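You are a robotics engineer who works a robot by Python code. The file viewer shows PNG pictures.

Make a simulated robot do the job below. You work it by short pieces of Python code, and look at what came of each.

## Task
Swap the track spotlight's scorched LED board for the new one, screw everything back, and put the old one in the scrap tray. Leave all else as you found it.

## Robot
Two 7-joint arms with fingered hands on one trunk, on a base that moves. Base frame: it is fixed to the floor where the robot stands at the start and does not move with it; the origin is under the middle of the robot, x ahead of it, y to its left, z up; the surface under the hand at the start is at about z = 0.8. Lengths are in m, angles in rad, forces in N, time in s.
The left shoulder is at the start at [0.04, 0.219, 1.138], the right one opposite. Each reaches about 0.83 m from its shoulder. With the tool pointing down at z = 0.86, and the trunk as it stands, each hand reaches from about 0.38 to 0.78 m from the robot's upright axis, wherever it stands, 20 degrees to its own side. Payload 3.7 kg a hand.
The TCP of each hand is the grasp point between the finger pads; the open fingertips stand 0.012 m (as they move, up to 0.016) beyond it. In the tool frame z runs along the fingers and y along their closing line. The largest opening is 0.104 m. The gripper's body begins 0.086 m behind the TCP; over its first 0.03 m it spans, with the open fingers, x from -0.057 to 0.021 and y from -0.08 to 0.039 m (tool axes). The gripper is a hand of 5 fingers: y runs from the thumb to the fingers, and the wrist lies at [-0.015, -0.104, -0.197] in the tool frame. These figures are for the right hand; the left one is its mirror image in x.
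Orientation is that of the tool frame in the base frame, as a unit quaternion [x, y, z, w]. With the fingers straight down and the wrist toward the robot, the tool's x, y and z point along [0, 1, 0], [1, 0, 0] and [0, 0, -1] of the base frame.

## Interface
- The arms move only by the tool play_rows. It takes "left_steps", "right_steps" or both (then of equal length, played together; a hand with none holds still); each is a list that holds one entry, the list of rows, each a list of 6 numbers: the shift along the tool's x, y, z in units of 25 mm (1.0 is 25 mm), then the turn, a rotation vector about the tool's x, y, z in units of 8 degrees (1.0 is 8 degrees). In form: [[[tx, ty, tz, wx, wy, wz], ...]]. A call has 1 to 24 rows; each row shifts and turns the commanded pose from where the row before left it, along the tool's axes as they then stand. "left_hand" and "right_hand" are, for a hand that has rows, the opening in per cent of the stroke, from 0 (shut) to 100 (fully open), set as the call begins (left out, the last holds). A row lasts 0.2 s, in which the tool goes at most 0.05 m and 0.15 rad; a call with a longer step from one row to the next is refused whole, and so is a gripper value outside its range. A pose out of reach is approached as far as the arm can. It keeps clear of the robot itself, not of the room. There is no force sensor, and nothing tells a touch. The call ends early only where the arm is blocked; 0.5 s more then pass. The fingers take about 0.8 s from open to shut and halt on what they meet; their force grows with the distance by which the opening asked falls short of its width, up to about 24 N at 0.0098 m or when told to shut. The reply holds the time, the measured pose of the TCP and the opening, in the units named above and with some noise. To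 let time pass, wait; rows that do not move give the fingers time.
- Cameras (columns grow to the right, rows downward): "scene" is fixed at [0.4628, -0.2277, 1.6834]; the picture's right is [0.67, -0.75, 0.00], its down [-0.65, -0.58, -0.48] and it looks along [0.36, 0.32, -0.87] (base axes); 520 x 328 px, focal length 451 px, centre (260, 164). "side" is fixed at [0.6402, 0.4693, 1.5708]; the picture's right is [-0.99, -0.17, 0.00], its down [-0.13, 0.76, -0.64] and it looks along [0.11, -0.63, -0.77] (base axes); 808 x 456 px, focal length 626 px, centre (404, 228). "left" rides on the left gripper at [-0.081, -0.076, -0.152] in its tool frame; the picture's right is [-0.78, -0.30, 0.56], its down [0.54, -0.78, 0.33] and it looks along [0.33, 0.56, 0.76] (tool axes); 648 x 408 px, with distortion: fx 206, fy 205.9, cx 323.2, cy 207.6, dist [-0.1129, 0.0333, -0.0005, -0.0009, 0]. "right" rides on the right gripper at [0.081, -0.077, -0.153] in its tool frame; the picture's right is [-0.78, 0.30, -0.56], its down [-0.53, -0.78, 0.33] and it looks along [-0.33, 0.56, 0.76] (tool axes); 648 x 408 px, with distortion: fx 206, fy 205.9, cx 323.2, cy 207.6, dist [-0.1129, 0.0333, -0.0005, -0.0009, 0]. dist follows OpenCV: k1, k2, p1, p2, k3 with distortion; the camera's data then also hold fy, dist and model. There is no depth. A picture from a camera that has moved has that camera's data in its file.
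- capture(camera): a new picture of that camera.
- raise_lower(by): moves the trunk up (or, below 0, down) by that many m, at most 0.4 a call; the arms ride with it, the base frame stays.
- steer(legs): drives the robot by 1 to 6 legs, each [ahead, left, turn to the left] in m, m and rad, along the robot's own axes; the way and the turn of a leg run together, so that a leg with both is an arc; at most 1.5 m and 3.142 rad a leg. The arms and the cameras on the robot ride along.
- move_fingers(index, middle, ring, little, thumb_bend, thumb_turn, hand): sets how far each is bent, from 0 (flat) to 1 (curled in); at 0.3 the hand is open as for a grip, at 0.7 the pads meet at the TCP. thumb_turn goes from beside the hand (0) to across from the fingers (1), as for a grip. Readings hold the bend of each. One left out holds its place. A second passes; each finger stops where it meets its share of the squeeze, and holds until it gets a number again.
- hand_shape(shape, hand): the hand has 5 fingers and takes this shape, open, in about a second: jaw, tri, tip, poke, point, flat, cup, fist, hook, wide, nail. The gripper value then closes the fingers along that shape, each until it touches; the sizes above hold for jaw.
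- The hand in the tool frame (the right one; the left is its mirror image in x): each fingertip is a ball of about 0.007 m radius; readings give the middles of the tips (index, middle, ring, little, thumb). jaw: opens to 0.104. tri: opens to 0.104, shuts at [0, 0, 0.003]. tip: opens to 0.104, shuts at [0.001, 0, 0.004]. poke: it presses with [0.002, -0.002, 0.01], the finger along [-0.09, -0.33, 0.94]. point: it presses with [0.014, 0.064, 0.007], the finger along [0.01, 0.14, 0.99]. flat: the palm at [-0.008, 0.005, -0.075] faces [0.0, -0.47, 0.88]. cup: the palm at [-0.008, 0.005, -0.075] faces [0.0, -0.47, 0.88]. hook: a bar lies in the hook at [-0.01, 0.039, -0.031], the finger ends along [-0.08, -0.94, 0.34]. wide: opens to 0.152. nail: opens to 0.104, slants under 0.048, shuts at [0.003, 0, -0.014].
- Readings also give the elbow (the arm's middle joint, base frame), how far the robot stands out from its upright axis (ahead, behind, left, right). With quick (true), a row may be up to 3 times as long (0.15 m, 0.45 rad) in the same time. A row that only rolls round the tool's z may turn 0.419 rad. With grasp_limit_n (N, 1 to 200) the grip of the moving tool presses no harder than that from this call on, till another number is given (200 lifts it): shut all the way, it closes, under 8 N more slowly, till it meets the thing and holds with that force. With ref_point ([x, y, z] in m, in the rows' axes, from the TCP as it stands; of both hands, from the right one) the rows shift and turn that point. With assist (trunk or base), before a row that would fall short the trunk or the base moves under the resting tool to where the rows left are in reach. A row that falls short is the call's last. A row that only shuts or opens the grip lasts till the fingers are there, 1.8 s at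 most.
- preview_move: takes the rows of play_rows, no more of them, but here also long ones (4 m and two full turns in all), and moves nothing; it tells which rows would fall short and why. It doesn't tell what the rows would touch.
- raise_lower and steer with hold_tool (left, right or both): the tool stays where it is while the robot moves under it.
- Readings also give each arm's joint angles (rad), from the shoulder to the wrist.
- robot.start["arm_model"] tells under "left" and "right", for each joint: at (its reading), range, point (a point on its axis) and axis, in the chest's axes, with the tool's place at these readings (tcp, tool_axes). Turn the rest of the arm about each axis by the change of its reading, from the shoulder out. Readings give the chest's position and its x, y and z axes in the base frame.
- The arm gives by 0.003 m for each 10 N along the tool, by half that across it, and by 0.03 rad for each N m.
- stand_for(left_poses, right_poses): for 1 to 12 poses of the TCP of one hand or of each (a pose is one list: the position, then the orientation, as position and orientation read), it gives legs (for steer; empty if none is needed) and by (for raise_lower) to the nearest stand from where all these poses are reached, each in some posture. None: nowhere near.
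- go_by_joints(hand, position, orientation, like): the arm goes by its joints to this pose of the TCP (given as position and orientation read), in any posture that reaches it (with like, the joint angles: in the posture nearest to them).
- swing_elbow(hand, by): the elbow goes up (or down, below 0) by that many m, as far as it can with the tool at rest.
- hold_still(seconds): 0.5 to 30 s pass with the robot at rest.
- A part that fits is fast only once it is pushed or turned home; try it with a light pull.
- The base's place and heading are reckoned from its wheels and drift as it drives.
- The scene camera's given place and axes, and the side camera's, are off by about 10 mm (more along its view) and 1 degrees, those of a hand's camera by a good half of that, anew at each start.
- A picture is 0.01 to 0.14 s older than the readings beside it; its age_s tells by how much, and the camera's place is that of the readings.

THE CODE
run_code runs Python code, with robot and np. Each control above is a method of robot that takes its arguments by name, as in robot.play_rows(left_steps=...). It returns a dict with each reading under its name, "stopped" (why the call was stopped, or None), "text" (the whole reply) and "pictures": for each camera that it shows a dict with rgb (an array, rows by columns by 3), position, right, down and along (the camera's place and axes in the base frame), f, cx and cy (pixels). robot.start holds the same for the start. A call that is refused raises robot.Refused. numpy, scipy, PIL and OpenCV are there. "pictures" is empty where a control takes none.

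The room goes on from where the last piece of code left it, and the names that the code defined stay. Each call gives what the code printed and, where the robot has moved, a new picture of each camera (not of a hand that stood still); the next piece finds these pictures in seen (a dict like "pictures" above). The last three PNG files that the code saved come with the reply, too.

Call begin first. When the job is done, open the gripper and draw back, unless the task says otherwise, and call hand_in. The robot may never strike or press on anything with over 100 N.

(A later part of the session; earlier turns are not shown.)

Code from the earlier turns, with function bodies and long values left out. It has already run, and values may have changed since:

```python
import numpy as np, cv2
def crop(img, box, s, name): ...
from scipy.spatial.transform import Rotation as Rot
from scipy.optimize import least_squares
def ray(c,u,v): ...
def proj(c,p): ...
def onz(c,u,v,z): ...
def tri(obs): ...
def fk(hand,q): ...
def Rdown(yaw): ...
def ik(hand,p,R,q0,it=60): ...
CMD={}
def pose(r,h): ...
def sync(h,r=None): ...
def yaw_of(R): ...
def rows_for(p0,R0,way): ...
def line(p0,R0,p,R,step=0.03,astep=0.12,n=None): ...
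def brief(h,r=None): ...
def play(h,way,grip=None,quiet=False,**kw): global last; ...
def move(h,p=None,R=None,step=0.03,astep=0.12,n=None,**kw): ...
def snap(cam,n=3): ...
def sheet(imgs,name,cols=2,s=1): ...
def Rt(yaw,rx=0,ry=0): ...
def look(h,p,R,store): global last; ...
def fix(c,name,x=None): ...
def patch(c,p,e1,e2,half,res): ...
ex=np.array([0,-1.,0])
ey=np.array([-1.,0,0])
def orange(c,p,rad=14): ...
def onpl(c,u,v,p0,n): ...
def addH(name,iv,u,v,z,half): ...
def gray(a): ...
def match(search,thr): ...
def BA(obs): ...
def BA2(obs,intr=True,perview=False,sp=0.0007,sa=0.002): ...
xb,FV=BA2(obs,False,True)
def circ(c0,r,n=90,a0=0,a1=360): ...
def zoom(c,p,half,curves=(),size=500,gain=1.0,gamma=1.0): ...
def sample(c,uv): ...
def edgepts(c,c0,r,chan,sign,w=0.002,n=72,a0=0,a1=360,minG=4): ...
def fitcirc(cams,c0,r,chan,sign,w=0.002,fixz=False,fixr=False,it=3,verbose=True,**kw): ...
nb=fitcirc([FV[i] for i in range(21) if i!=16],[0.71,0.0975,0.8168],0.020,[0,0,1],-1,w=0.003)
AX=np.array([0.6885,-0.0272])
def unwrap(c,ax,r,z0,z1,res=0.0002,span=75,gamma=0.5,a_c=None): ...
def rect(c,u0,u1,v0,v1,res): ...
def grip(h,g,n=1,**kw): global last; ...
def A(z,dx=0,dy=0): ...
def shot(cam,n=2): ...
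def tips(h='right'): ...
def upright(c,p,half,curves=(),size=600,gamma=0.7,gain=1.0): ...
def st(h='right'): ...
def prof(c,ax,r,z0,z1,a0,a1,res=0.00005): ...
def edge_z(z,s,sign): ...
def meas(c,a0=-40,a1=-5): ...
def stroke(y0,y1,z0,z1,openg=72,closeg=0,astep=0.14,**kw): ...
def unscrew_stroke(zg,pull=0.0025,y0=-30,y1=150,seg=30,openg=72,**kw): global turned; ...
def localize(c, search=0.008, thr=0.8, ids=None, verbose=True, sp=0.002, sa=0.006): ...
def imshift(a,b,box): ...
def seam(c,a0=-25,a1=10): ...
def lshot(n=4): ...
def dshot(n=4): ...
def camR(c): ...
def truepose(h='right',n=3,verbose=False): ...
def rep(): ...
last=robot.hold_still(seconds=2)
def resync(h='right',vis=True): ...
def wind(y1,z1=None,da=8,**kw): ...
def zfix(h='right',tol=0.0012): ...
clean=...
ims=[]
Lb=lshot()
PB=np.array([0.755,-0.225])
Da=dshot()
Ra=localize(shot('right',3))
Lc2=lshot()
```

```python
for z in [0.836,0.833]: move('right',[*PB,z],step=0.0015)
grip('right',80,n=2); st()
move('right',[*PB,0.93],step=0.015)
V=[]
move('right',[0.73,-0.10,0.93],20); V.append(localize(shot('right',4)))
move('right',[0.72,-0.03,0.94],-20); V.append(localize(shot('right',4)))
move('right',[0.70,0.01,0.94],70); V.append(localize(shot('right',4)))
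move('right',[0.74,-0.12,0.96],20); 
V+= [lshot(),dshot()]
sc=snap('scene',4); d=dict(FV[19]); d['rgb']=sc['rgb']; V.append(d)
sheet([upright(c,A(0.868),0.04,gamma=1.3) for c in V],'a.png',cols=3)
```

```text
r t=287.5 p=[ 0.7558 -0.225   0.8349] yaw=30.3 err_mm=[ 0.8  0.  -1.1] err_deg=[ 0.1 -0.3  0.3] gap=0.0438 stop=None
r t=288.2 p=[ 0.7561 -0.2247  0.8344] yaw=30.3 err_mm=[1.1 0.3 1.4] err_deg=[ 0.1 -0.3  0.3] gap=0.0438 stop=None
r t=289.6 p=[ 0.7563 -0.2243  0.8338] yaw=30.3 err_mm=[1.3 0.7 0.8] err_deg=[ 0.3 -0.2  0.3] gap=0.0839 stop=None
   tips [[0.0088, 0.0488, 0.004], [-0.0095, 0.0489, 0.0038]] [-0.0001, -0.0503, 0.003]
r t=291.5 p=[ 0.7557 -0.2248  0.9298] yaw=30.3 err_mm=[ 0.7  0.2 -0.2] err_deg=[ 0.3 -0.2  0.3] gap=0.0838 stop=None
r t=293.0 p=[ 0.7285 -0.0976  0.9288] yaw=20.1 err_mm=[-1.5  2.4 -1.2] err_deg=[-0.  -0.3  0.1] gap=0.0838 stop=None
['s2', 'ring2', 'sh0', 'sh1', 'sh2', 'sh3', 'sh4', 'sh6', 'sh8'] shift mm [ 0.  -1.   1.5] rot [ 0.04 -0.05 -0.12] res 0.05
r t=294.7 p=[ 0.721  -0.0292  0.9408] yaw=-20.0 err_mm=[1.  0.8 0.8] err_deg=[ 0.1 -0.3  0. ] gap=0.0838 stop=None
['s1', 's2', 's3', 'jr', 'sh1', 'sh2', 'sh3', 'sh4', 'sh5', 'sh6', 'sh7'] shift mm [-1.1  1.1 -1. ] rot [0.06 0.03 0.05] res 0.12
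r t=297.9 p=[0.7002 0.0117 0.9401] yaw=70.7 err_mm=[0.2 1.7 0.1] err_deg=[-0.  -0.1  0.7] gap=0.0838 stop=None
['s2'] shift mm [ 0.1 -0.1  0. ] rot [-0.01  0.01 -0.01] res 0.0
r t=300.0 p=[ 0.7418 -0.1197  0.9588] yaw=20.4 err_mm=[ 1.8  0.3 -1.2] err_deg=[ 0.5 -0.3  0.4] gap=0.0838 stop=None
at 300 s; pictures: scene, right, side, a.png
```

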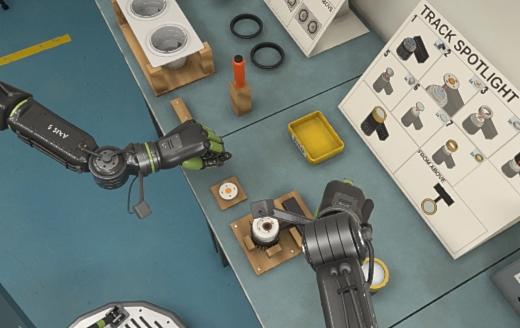

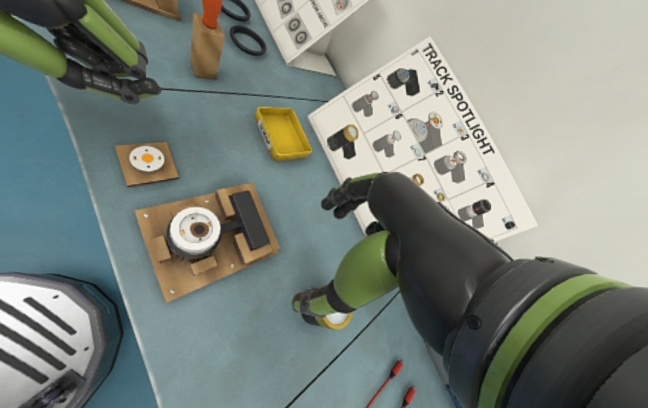

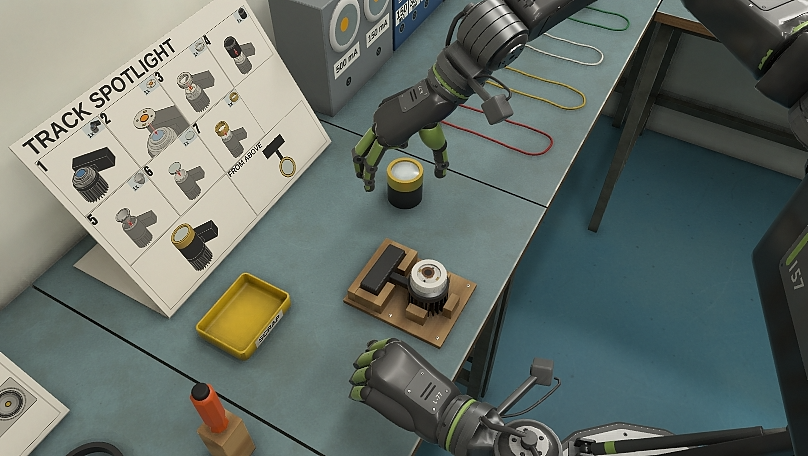

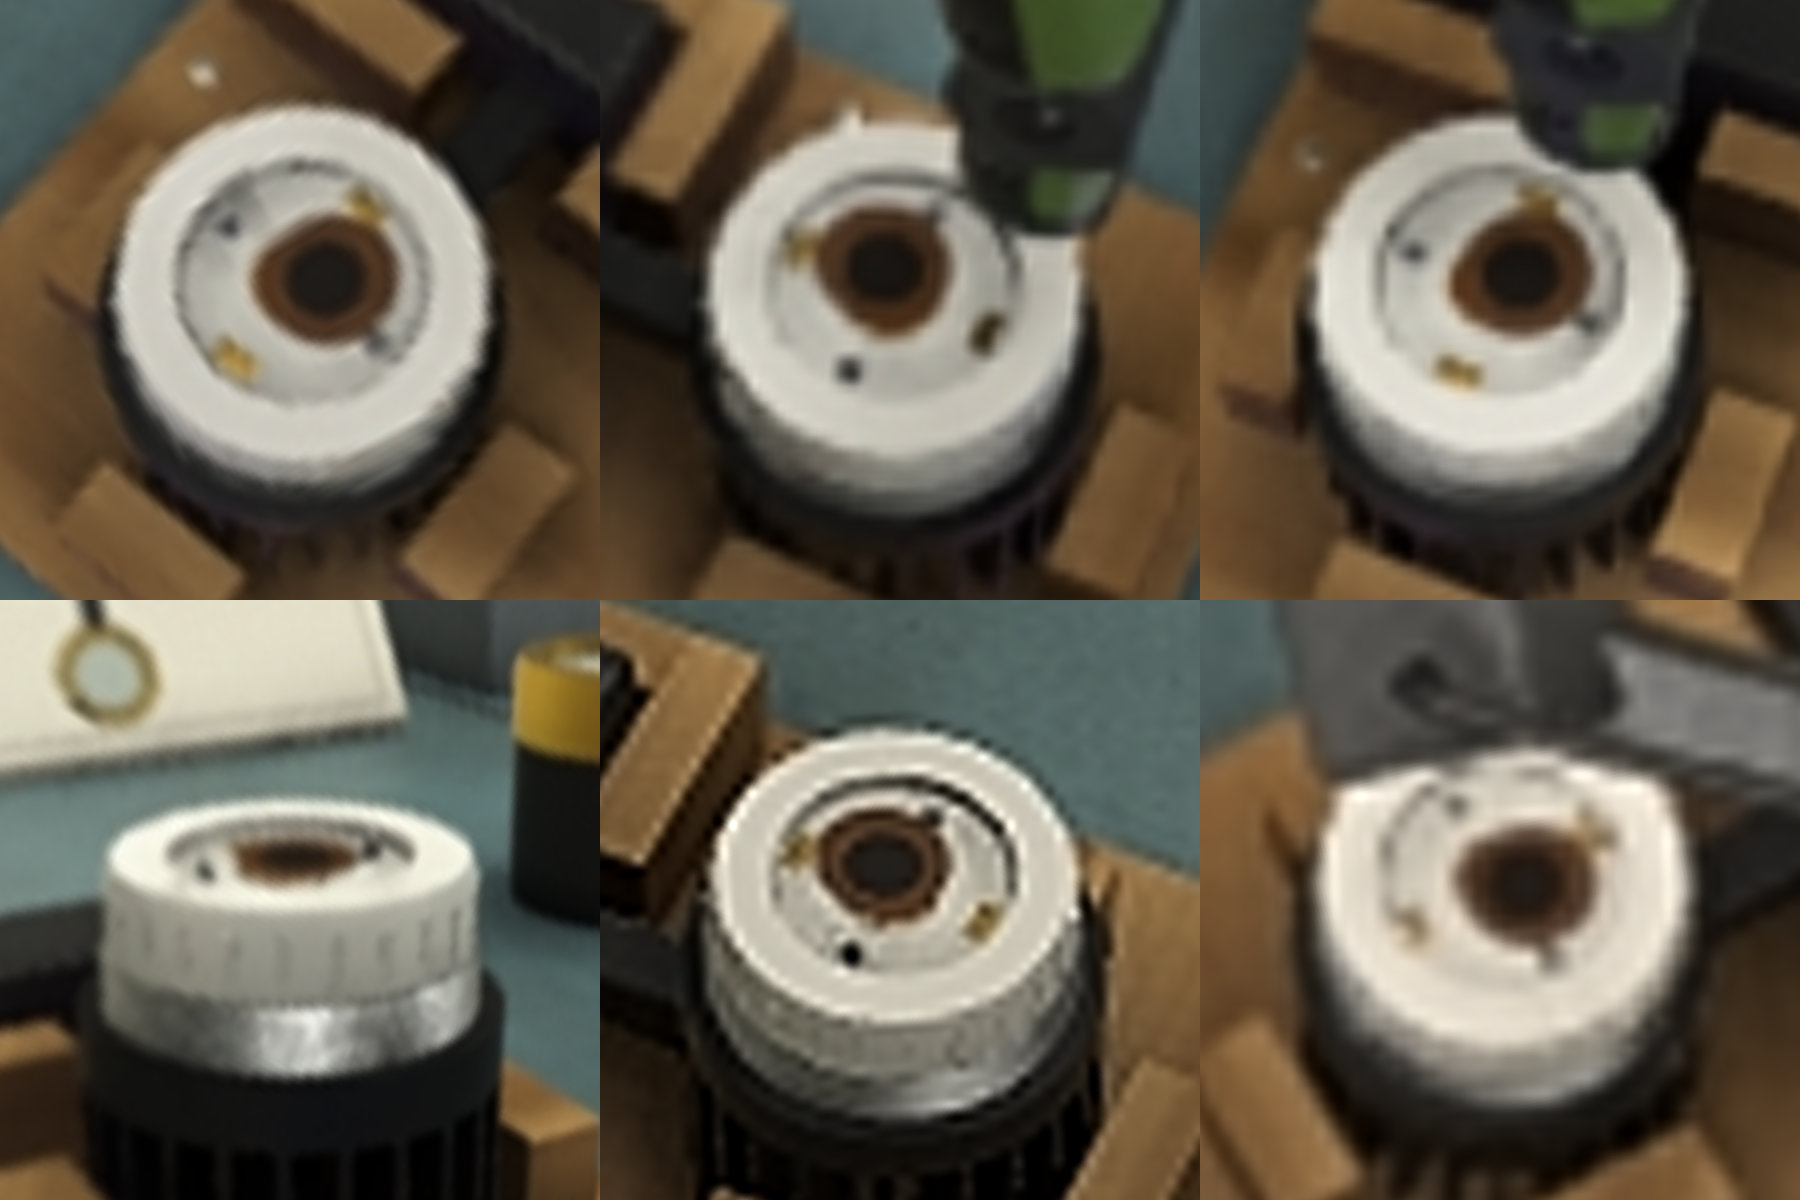

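```python
def fit_top(cams,c0,r,chan=(1,1,1),sign=-1,far=True,span=100,**kw):
    x=np.r_[c0,r].astype(float); fixz=kw.get('fixz',False); fixr=kw.get('fixr',False)
    for _ in range(3):
        E=[]
        for c in cams:
            d=x[:2]-c['position'][:2]; ac=np.degrees(np.arctan2(d[1],d[0]))+(0 if far else 180)
            e=edgepts(c,x[:3],x[3],chan,sign,kw.get('w',0.002),n=50,a0=ac-span,a1=ac+span,minG=kw.get('minG',10))
            if len(e): E.append((c['position'],np.array([ray(c,*q)[1] for q in e])))
        def f(y):
            out=[(np.linalg.norm((o+d*((y[2]-o[2])/d[:,2])[:,None])[:,:2]-y[:2],axis=1)-y[3])*1000*np.sqrt(np.abs(d[:,2])) for o,d in E]
            return np.r_[np.concatenate(out),(y[2]-c0[2])*(1e6 if fixz else 0),(y[3]-r)*(1e6 if fixr else 0)]
        s=least_squares(f,x,loss='cauchy',f_scale=0.2,x_scale=0.001); x=s.x
    if kw.get('verbose',True): print('circle',np.round(x*1000,2),'n',len(s.fun),'med',np.median(np.abs(s.fun)).round(2))
    return x
rg=fit_top([V[0],V[1],V[3],V[4]],[*AX,0.875],0.0245,span=95)
rg2=fit_top([V[0],V[1],V[2],V[4]],[*AX,rg[2]],0.0245,span=95,fixz=True)
sheet([upright(c,A(0.868),0.04,[circ(rg[:3],rg[3],40),circ([*rg[:2],0.8545],0.028,40)],gamma=1.3,size=450) for c in V]+[unwrap(V[3],rg[:2],0.0245,0.84,0.885,res=0.0001,span=50,gamma=1.5)],'a.png',cols=4)
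sheet([patch(c,np.array([*rg[:2],rg[2]-0.002]),ex,ey,0.03,0.00015) for c in [V[0],V[1],V[2],V[4]]]+[patch(c,nb[:3],ex,ey,0.03,0.00015) for c in [FV[6],FV[8],FV[20]]],'b.png',cols=4)
```

```text
circle [689.59 -26.72 874.88  23.74] n 182 med 0.23
circle [689.5  -26.85 874.88  23.67] n 179 med 0.3
at 300 s; pictures: a.png, b.png
```

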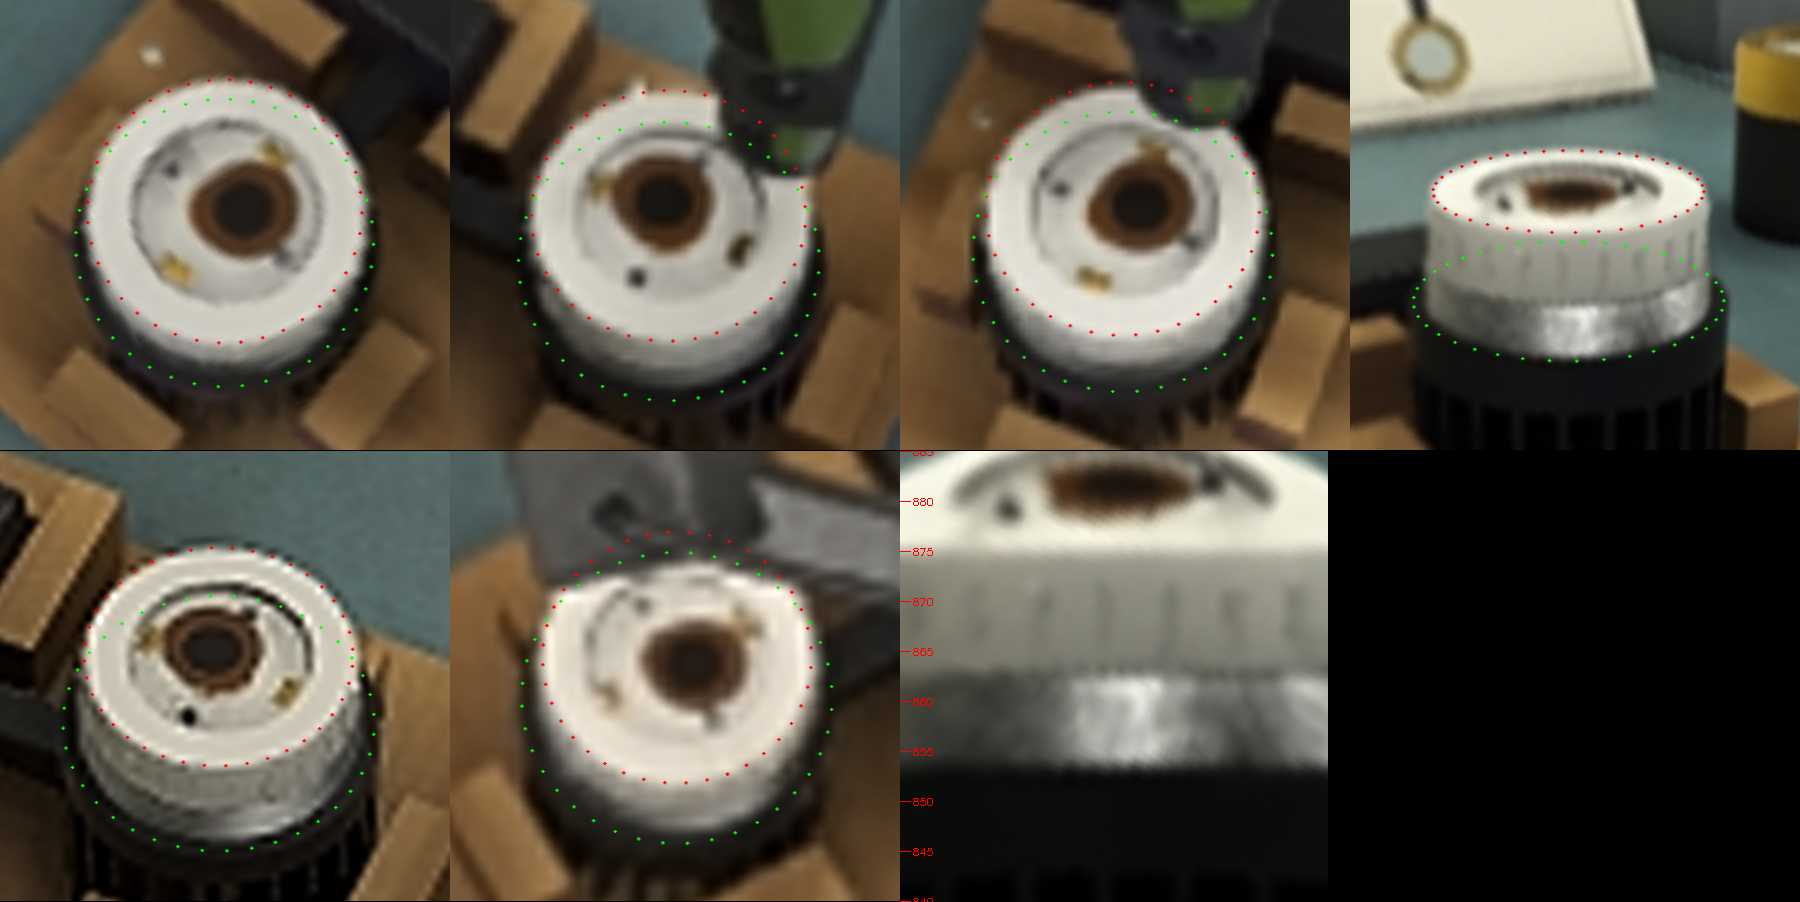

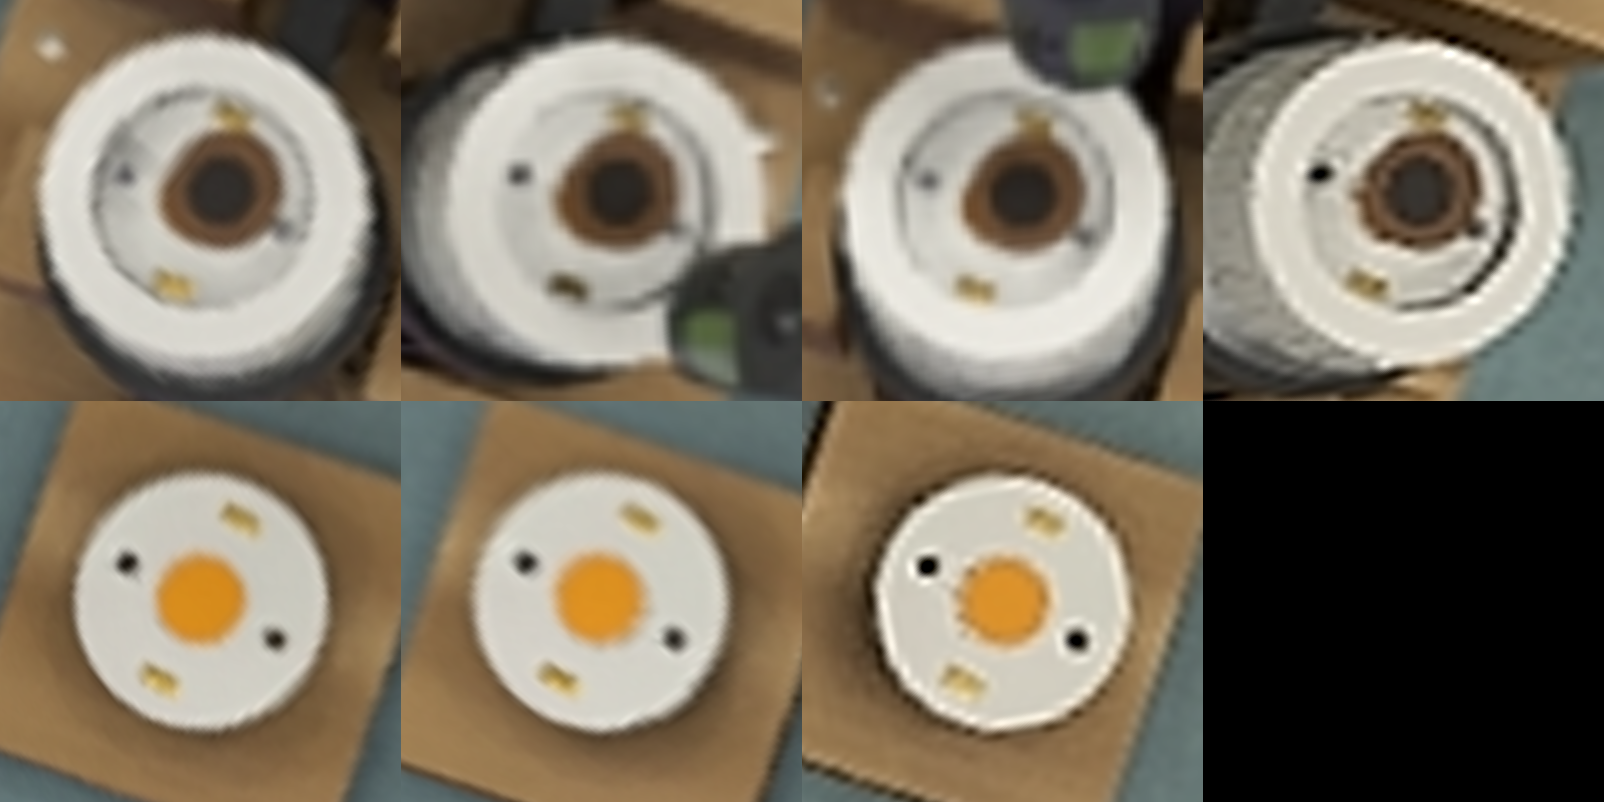

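```python
AX=np.array([0.6895,-0.0267])
def goto(p,R=None,h='right',tol=0.0008,it=3,vis=True,verbose=True):
    p=np.array(p,float)
    if R is None: R=CMD[h][1]
    if np.isscalar(R): R=Rdown(R)
    move(h,p,R,quiet=True,step=0.015)
    for k in range(it):
        pr,Rr=pose(last,h)
        if vis:
            p2,R2,_=truepose(h); pr=0.35*pr+0.65*p2; Rr=Rot.from_matrix([Rr,R2]).mean().as_matrix()
        e=pr-p; ea=Rot.from_matrix(Rr@R.T).as_rotvec()
        if verbose: print('  goto err',np.round(e*1000,1),np.degrees(ea).round(2))
        if np.abs(e).max()<tol and np.abs(ea).max()<0.005: break
        if k<it-1:
            CMD[h]=(p+0.7*e,Rot.from_rotvec(0.7*ea).as_matrix()@R); move(h,p,R,quiet=True)
def ringm(c):
    z,s=prof(c,AX,0.0245,0.871,0.880,-35,-5); zt=edge_z(z,s.mean(1),1)
    z,s=prof(c,AX,0.0248,0.850,0.858,-35,15); zb=edge_z(z,s.mean(1),1)
    return np.round([zt*1000,zb*1000,(zt-zb)*1000],2)
print(ringm(V[3]))
move('right',A(0.93),-30,grip=64)
goto(A(0.89),-30)
move('right',A(0.875),step=0.005); rep()
grip('right',0,n=3); st()
La=lshot(); print(ringm(La))
wind(40); st(); Lb=lshot(); print(ringm(Lb))
wind(150,0.8753); st(); Lc2=lshot(); print(ringm(Lc2))
sheet([upright(c,A(0.868),0.045,gamma=1.2) for c in [La,Lb,Lc2]],'a.png',cols=3)
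```

```text
[874.92 853.69  21.23]
r t=302.1 p=[ 0.6903 -0.0244  0.9291] yaw=-30.0 err_mm=[ 0.8  2.3 -0.9] err_deg=[-0.1 -0.1  0. ] gap=0.0666 stop=None
  goto err [-0.2  2.  -1.1] [-0.13 -0.24  0.45]
  goto err [-0.1  0.7 -0.8] [ 0.1  -0.26  0.07]
r t=304.9 p=[ 0.6903 -0.0272  0.876 ] yaw=-30.1 err_mm=[ 0.8 -0.5  1. ] err_deg=[ 0.1 -0.2 -0.1] gap=0.0666 stop=None
cmd [ 0.6895 -0.0267  0.875 ] read [ 0.6903 -0.0272  0.876 ] true [ 0.689  -0.0265  0.8755] rot err [ 0.05 -0.24 -0.02] chest 1.1379
r t=306.8 p=[ 0.6897 -0.0282  0.8769] yaw=-30.1 err_mm=[ 0.2 -1.5  1.9] err_deg=[ 0.1 -0.2 -0.1] gap=0.0371 stop=None
   tips [[0.0092, 0.0269, 0.0041], [-0.0089, 0.0247, 0.0035]] [0.0001, -0.0293, 0.0031]
[874.96 853.88  21.08]
r t=309.0 p=[ 0.6917 -0.025   0.8823] yaw=39.8 err_mm=[2.2 1.7 7.3] err_deg=[ 0.3 -0.4 -0.2] gap=0.0319 stop=None
   tips [[0.0082, 0.0213, 0.003], [-0.0098, 0.0224, 0.0029]] [0.0031, -0.0214, 0.0024]
[874.9  853.74  21.16]
r t=312.1 p=[ 0.6887 -0.0238  0.8827] yaw=149.8 err_mm=[-0.8  2.9  7.4] err_deg=[ 0.7  0.4 -0.2] gap=0.0318 stop=None
   tips [[0.0082, 0.0213, 0.003], [-0.0098, 0.0224, 0.0029]] [0.0036, -0.0206, 0.0023]
[874.37 853.86  20.52]
at 312 s; pictures: scene, right, side, a.png
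```

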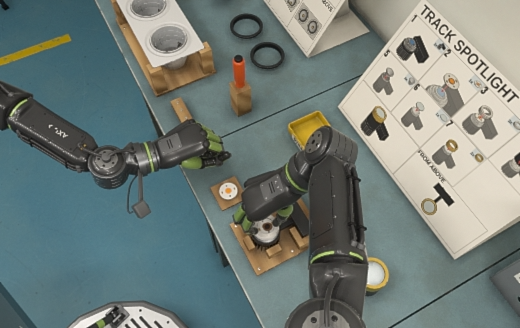

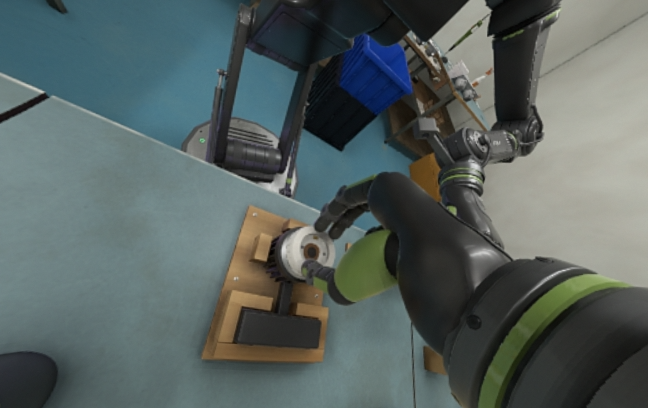

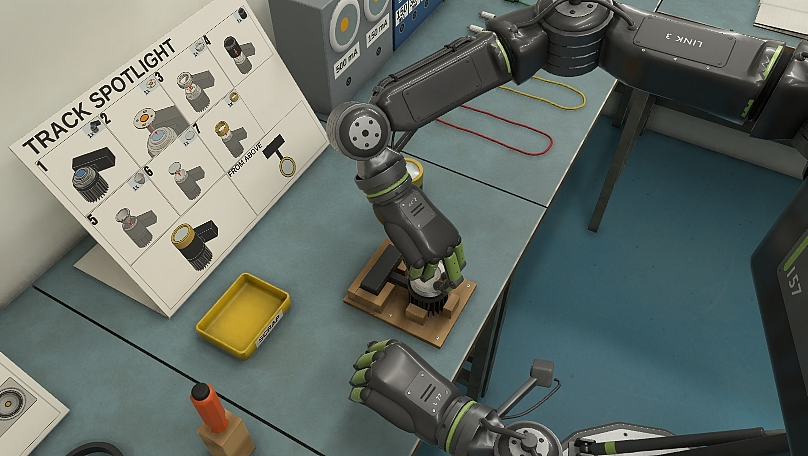

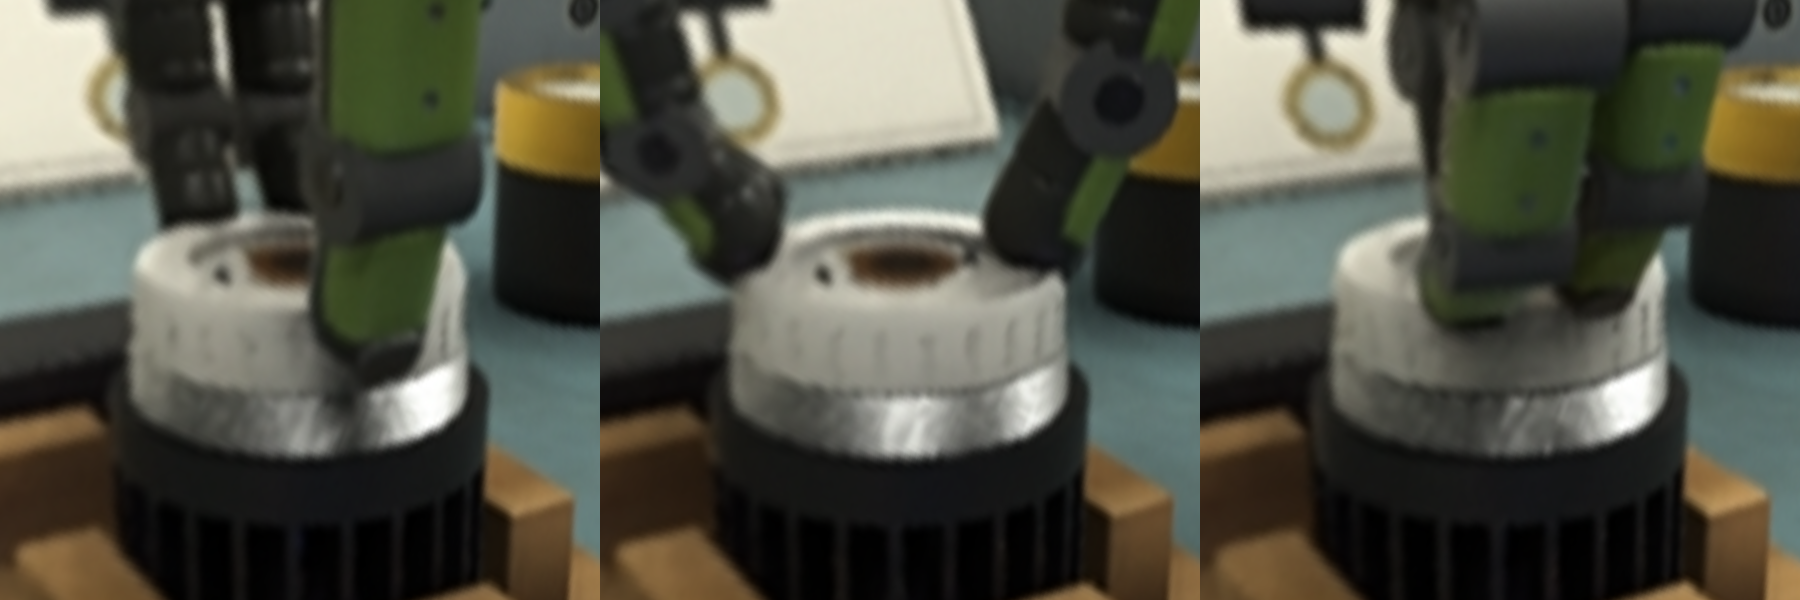

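```python
CMD['right']=(CMD['right'][0],CMD['right'][1])
move('right',A(0.890),step=0.005); grip('right',64); brief('right')
wind(60); resync(); 
move('right',A(0.890),-30,astep=0.14)
goto(A(0.871),-30)
La=lshot()
grip('right',0,n=3); st()
Lb=lshot(); print(ringm(Lb))
wind(10); st(); Lc2=lshot(); print(ringm(Lc2))
sheet([upright(c,A(0.868),0.045,gamma=1.0) for c in [La,Lb,Lc2]],'a.png',cols=3)
```

```text
r t=313.1 p=[ 0.6871 -0.0237  0.8921] yaw=150.2 err_mm=[-2.4  3.   2.1] err_deg=[0.6 0.3 0.2] gap=0.0232 stop=None
r t=314.5 p=[ 0.6899 -0.0266  0.8918] yaw=150.0 err_mm=[0.4 0.1 1.8] err_deg=[0.4 0.1 0. ] gap=0.0667 stop=None
r t=320.8 p=[ 0.6918 -0.0261  0.8895] yaw=-30.0 err_mm=[ 2.3  0.6 -0.5] err_deg=[-0.4  0.   0. ] gap=0.0669 stop=None
  goto err [ 1.4 -1.2  0.4] [-0.33 -0.09  0.02]
  goto err [1.3 0.8 1.2] [-0.52 -0.02  0.03]
  goto err [-0.4 -1.1 -0.5] [ 0.32 -0.27  0.05]
r t=325.0 p=[ 0.6892 -0.028   0.8707] yaw=-30.0 err_mm=[-0.3 -1.3 -0.3] err_deg=[ 0.5 -0.1  0. ] gap=0.0368 stop=None
   tips [[0.009, 0.0269, 0.0044], [-0.0091, 0.0255, 0.0034]] [-0.0006, -0.0289, 0.0035]
[875.24 854.05  21.19]
r t=327.0 p=[ 0.6881 -0.0281  0.8695] yaw=10.0 err_mm=[-1.4 -1.4 -1.5] err_deg=[ 0.6 -0.  -0. ] gap=0.0364 stop=None
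   tips [[0.009, 0.0269, 0.0044], [-0.0091, 0.0255, 0.0034]] [-0.0006, -0.0289, 0.0035]
[875.65 853.66  21.98]
at 327 s; pictures: scene, right, side, a.png
```

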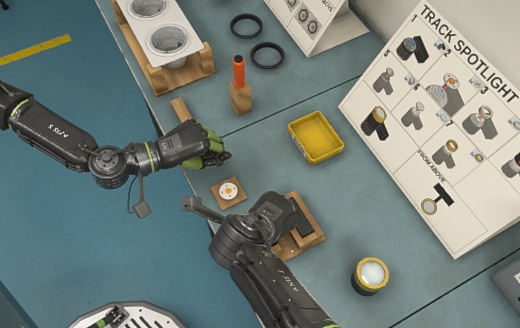

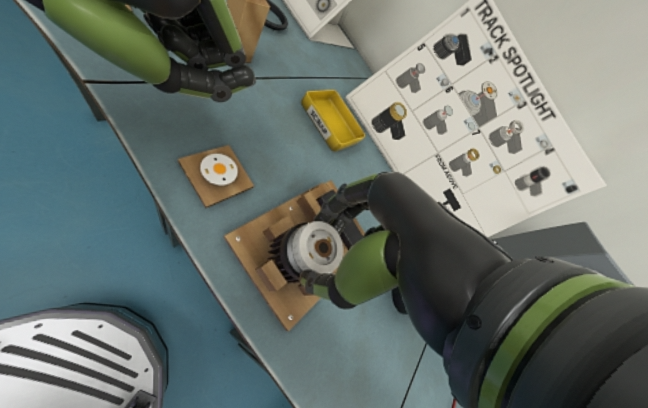

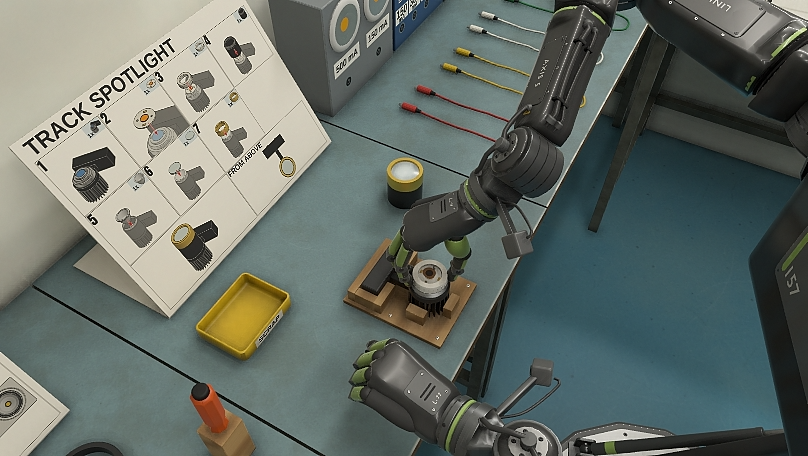

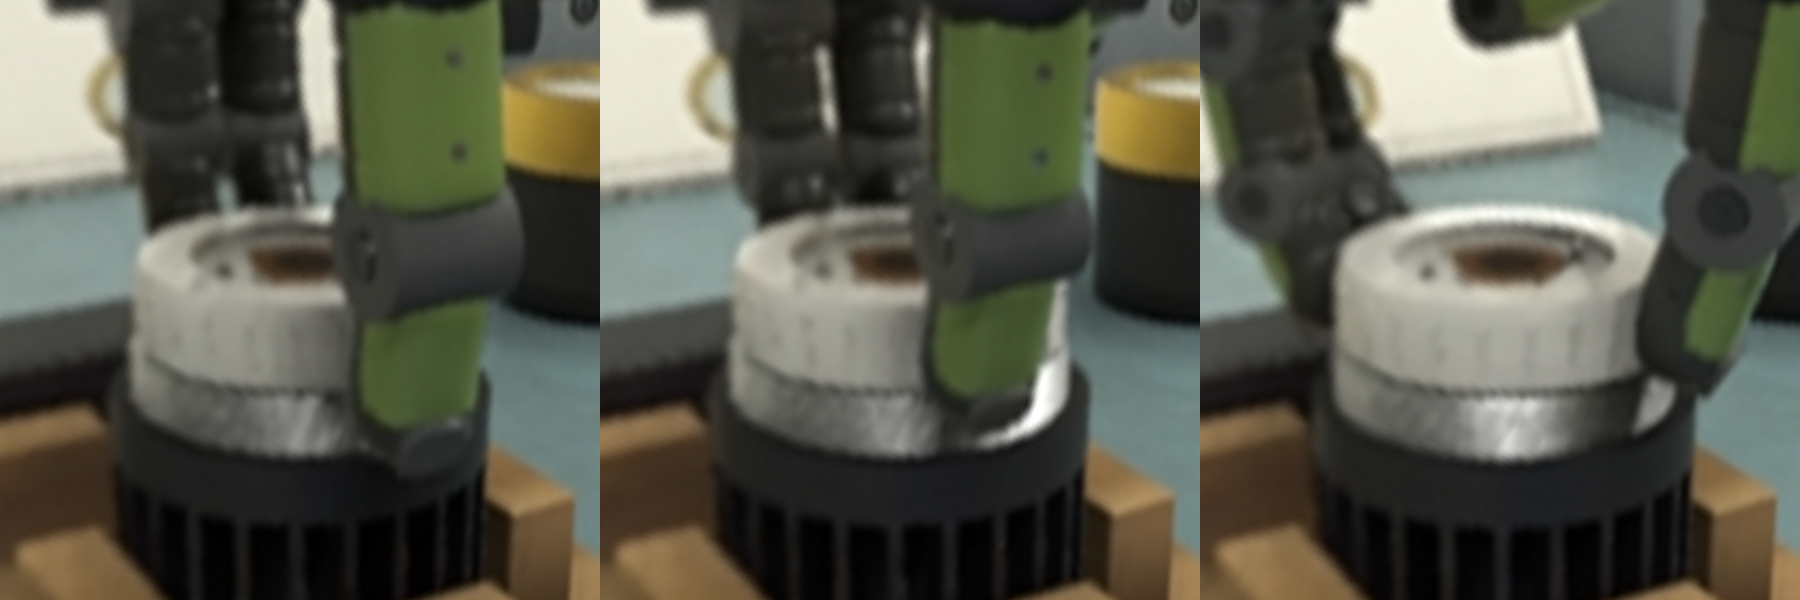

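```python
wind(150,0.872); st(); La=lshot(); print(ringm(La)); rturn=180
move('right',A(0.8755),step=0.0015); Lb=lshot(); print(ringm(Lb))
sheet([upright(c,A(0.868),0.045,gamma=1.0) for c in [La,Lb]],'a.png',cols=2)
```

```text
r t=331.0 p=[ 0.6872 -0.0243  0.8716] yaw=150.1 err_mm=[-2.3  2.4 -0.4] err_deg=[0.5 0.1 0.1] gap=0.0358 stop=None
   tips [[0.009, 0.0269, 0.0044], [-0.0076, 0.026, 0.0038]] [0.0017, -0.0289, 0.0025]
[877.34 855.12  22.22]
r t=331.9 p=[ 0.6888 -0.0241  0.8737] yaw=149.8 err_mm=[-0.7  2.6 -1.8] err_deg=[ 0.3  0.2 -0.2] gap=0.0359 stop=None
[879.16 857.41  21.75]
at 332 s; pictures: scene, right, side, a.png
```

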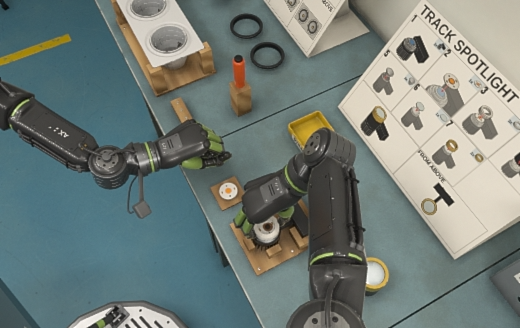

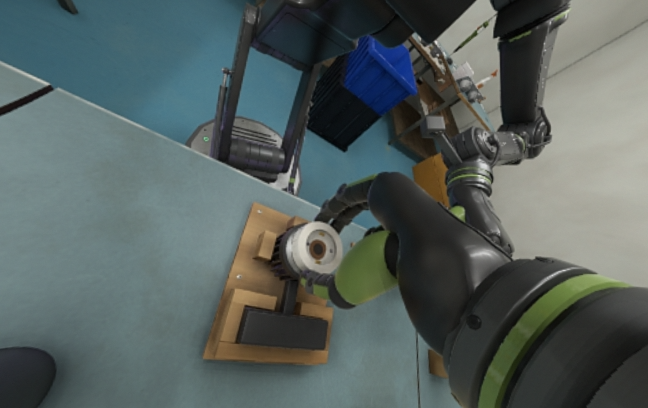

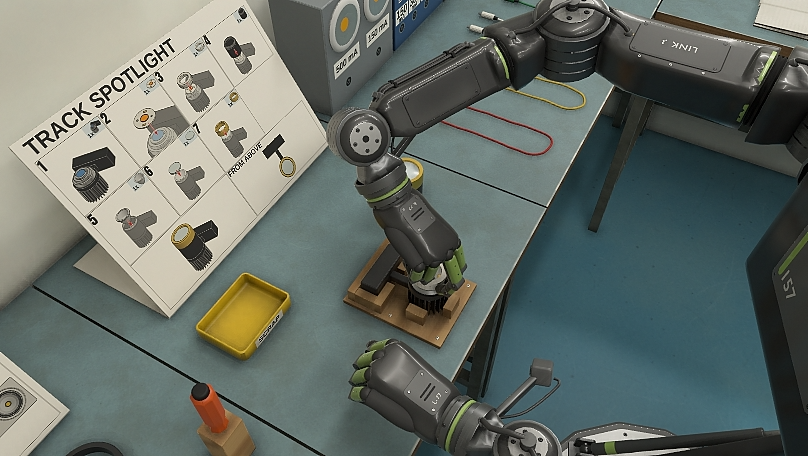

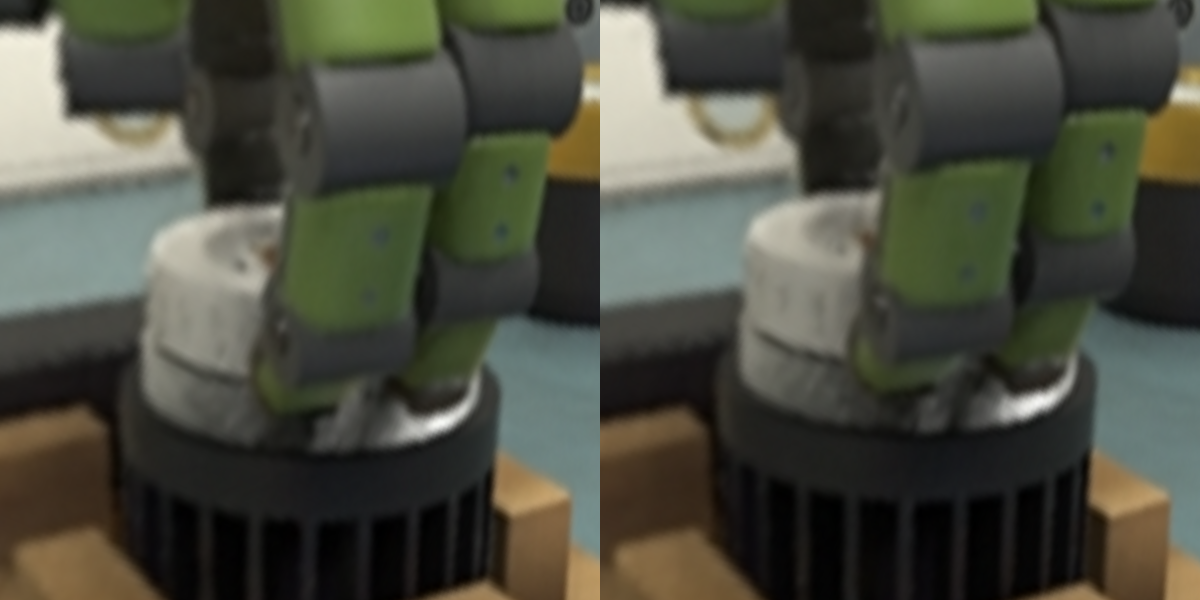

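```python
def ring_stroke():
    global rturn
    grip('right',64); wind(60,0.872); zfix(); wind(-30,0.872); 
    grip('right',0,n=3); brief('right')
    wind(60,0.872); La=lshot(); print('  mid',ringm(La))
    wind(150,0.8722); rturn+=180; st()
    Lb=lshot(); m0=ringm(Lb); print(rturn,m0)
    move('right',A(0.8755),step=0.0015)
    Lc=lshot(); m=ringm(Lc); print('  pulled',m)
    return [La,Lb,Lc], m[2]-m0[2]
ims=[]
for k in range(2):
    move('right',A(0.8715),step=0.0015,quiet=True)
    cs,d=ring_stroke(); ims+=[upright(c,A(0.868),0.045,gamma=1.0,size=500) for c in cs]
    if d>1.0: break
sheet(ims,'a.png',cols=3)
```

```text
r t=342.9 p=[ 0.6896 -0.0257  0.8713] yaw=-29.7 err_mm=[ 0.1  1.  -0.7] err_deg=[-0.2  0.   0.3] gap=0.0389 stop=None
  mid [876.16 853.7   22.46]
r t=348.7 p=[ 0.6896 -0.0263  0.8724] yaw=150.1 err_mm=[0.1 0.4 0.2] err_deg=[ 0.3 -0.1  0.1] gap=0.0393 stop=None
   tips [[0.0093, 0.0265, 0.0038], [-0.0092, 0.0251, 0.0046]] [-0.0001, -0.0286, 0.0032]
360 [876.04 853.85  22.19]
r t=349.8 p=[ 0.6898 -0.0276  0.8741] yaw=150.0 err_mm=[ 0.3 -0.9 -1.4] err_deg=[0.4 0.1 0. ] gap=0.0383 stop=None
  pulled [878.01 855.92  22.08]
zfix -1.3
r t=360.2 p=[ 0.6883 -0.0273  0.8723] yaw=-29.8 err_mm=[-1.2 -0.6  0.3] err_deg=[0.1 0.2 0.2] gap=0.0368 stop=None
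  mid [876.18 853.24  22.94]
r t=365.8 p=[ 0.6886 -0.0251  0.8727] yaw=150.2 err_mm=[-0.9  1.6  0.5] err_deg=[0.3 0.2 0.2] gap=0.0362 stop=None
   tips [[0.0097, 0.0269, 0.0041], [-0.0093, 0.0266, 0.0038]] [-0.0001, -0.0296, 0.0028]
540 [877.1  854.26  22.84]
r t=366.6 p=[ 0.6883 -0.0266  0.8741] yaw=149.8 err_mm=[-1.2  0.1 -1.4] err_deg=[ 0.1  0.2 -0.2] gap=0.0361 stop=None
  pulled [877.71 854.94  22.77]
at 367 s; pictures: scene, side, a.png
```

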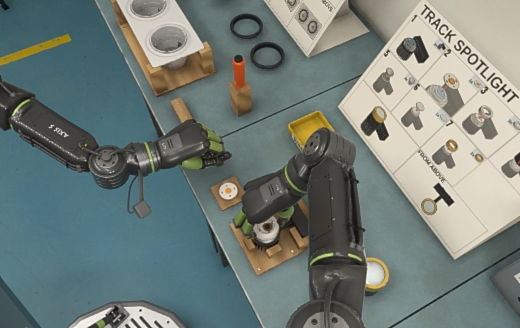

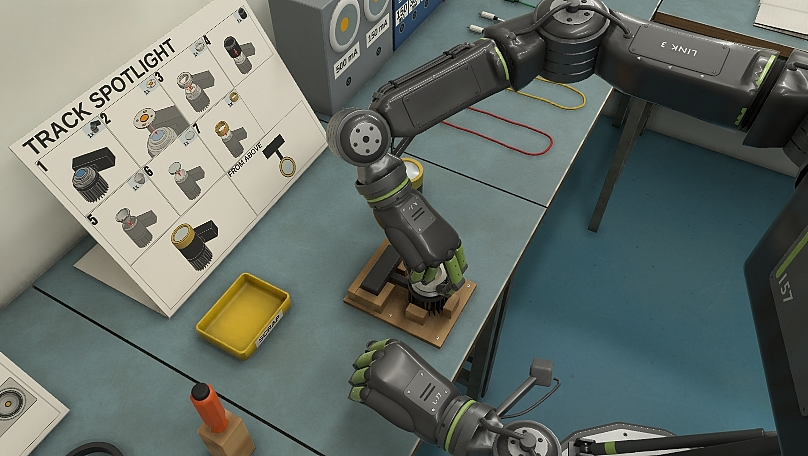

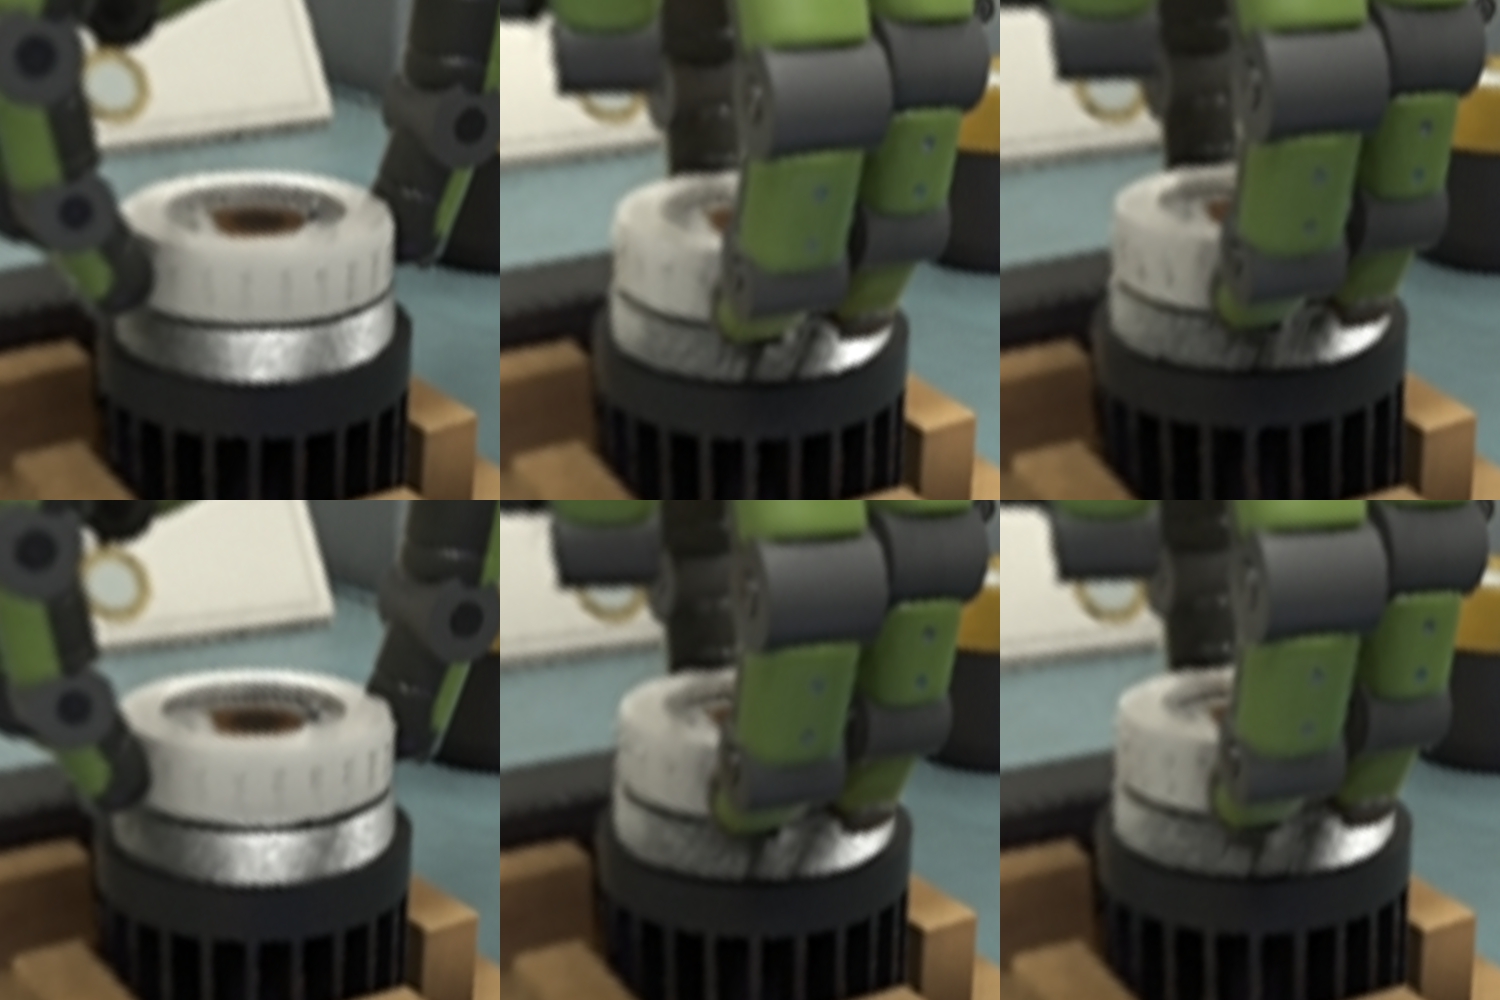

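```python
ims=[]
for k in range(2):
    move('right',A(0.8722),step=0.0015,quiet=True)
    cs,d=ring_stroke(); ims+=[upright(c,A(0.868),0.045,gamma=1.0,size=500) for c in cs]
    if d>0.7: break
sheet(ims,'a.png',cols=3)
```

```text
zfix 2.1
r t=376.6 p=[ 0.6883 -0.0277  0.8717] yaw=-29.7 err_mm=[-1.2 -1.  -0.3] err_deg=[0.3 0.2 0.3] gap=0.0368 stop=None
  mid [876.76 853.49  23.27]
r t=382.2 p=[ 0.6885 -0.0281  0.8721] yaw=150.2 err_mm=[-1.  -1.4 -0.1] err_deg=[0.5 0.1 0.2] gap=0.036 stop=None
   tips [[0.0098, 0.0268, 0.0042], [-0.0082, 0.0263, 0.0046]] [-0.0014, -0.0293, 0.0032]
720 [877.05 853.87  23.18]
r t=383.2 p=[ 0.69   -0.0271  0.874 ] yaw=150.1 err_mm=[ 0.5 -0.4 -1.5] err_deg=[ 0.2 -0.   0.1] gap=0.036 stop=None
  pulled [878.01 854.73  23.27]
r t=393.4 p=[ 0.6886 -0.0279  0.8712] yaw=-29.6 err_mm=[-0.9 -1.2 -0.8] err_deg=[ 0.4 -0.   0.4] gap=0.0367 stop=None
  mid [876.98 853.14  23.84]
r t=399.2 p=[ 0.6896 -0.026   0.8704] yaw=150.2 err_mm=[ 0.1  0.7 -1.8] err_deg=[0.6 0.1 0.2] gap=0.0383 stop=None
   tips [[0.0079, 0.0272, 0.0041], [-0.0089, 0.026, 0.0038]] [0.0016, -0.03, 0.0029]
900 [877.98 854.33  23.65]
r t=400.2 p=[ 0.6901 -0.027   0.874 ] yaw=149.8 err_mm=[ 0.6 -0.3 -1.5] err_deg=[ 0.4  0.1 -0.2] gap=0.0371 stop=None
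  pulled [879.15 857.09  22.06]
at 400 s; pictures: scene, side, a.png
```

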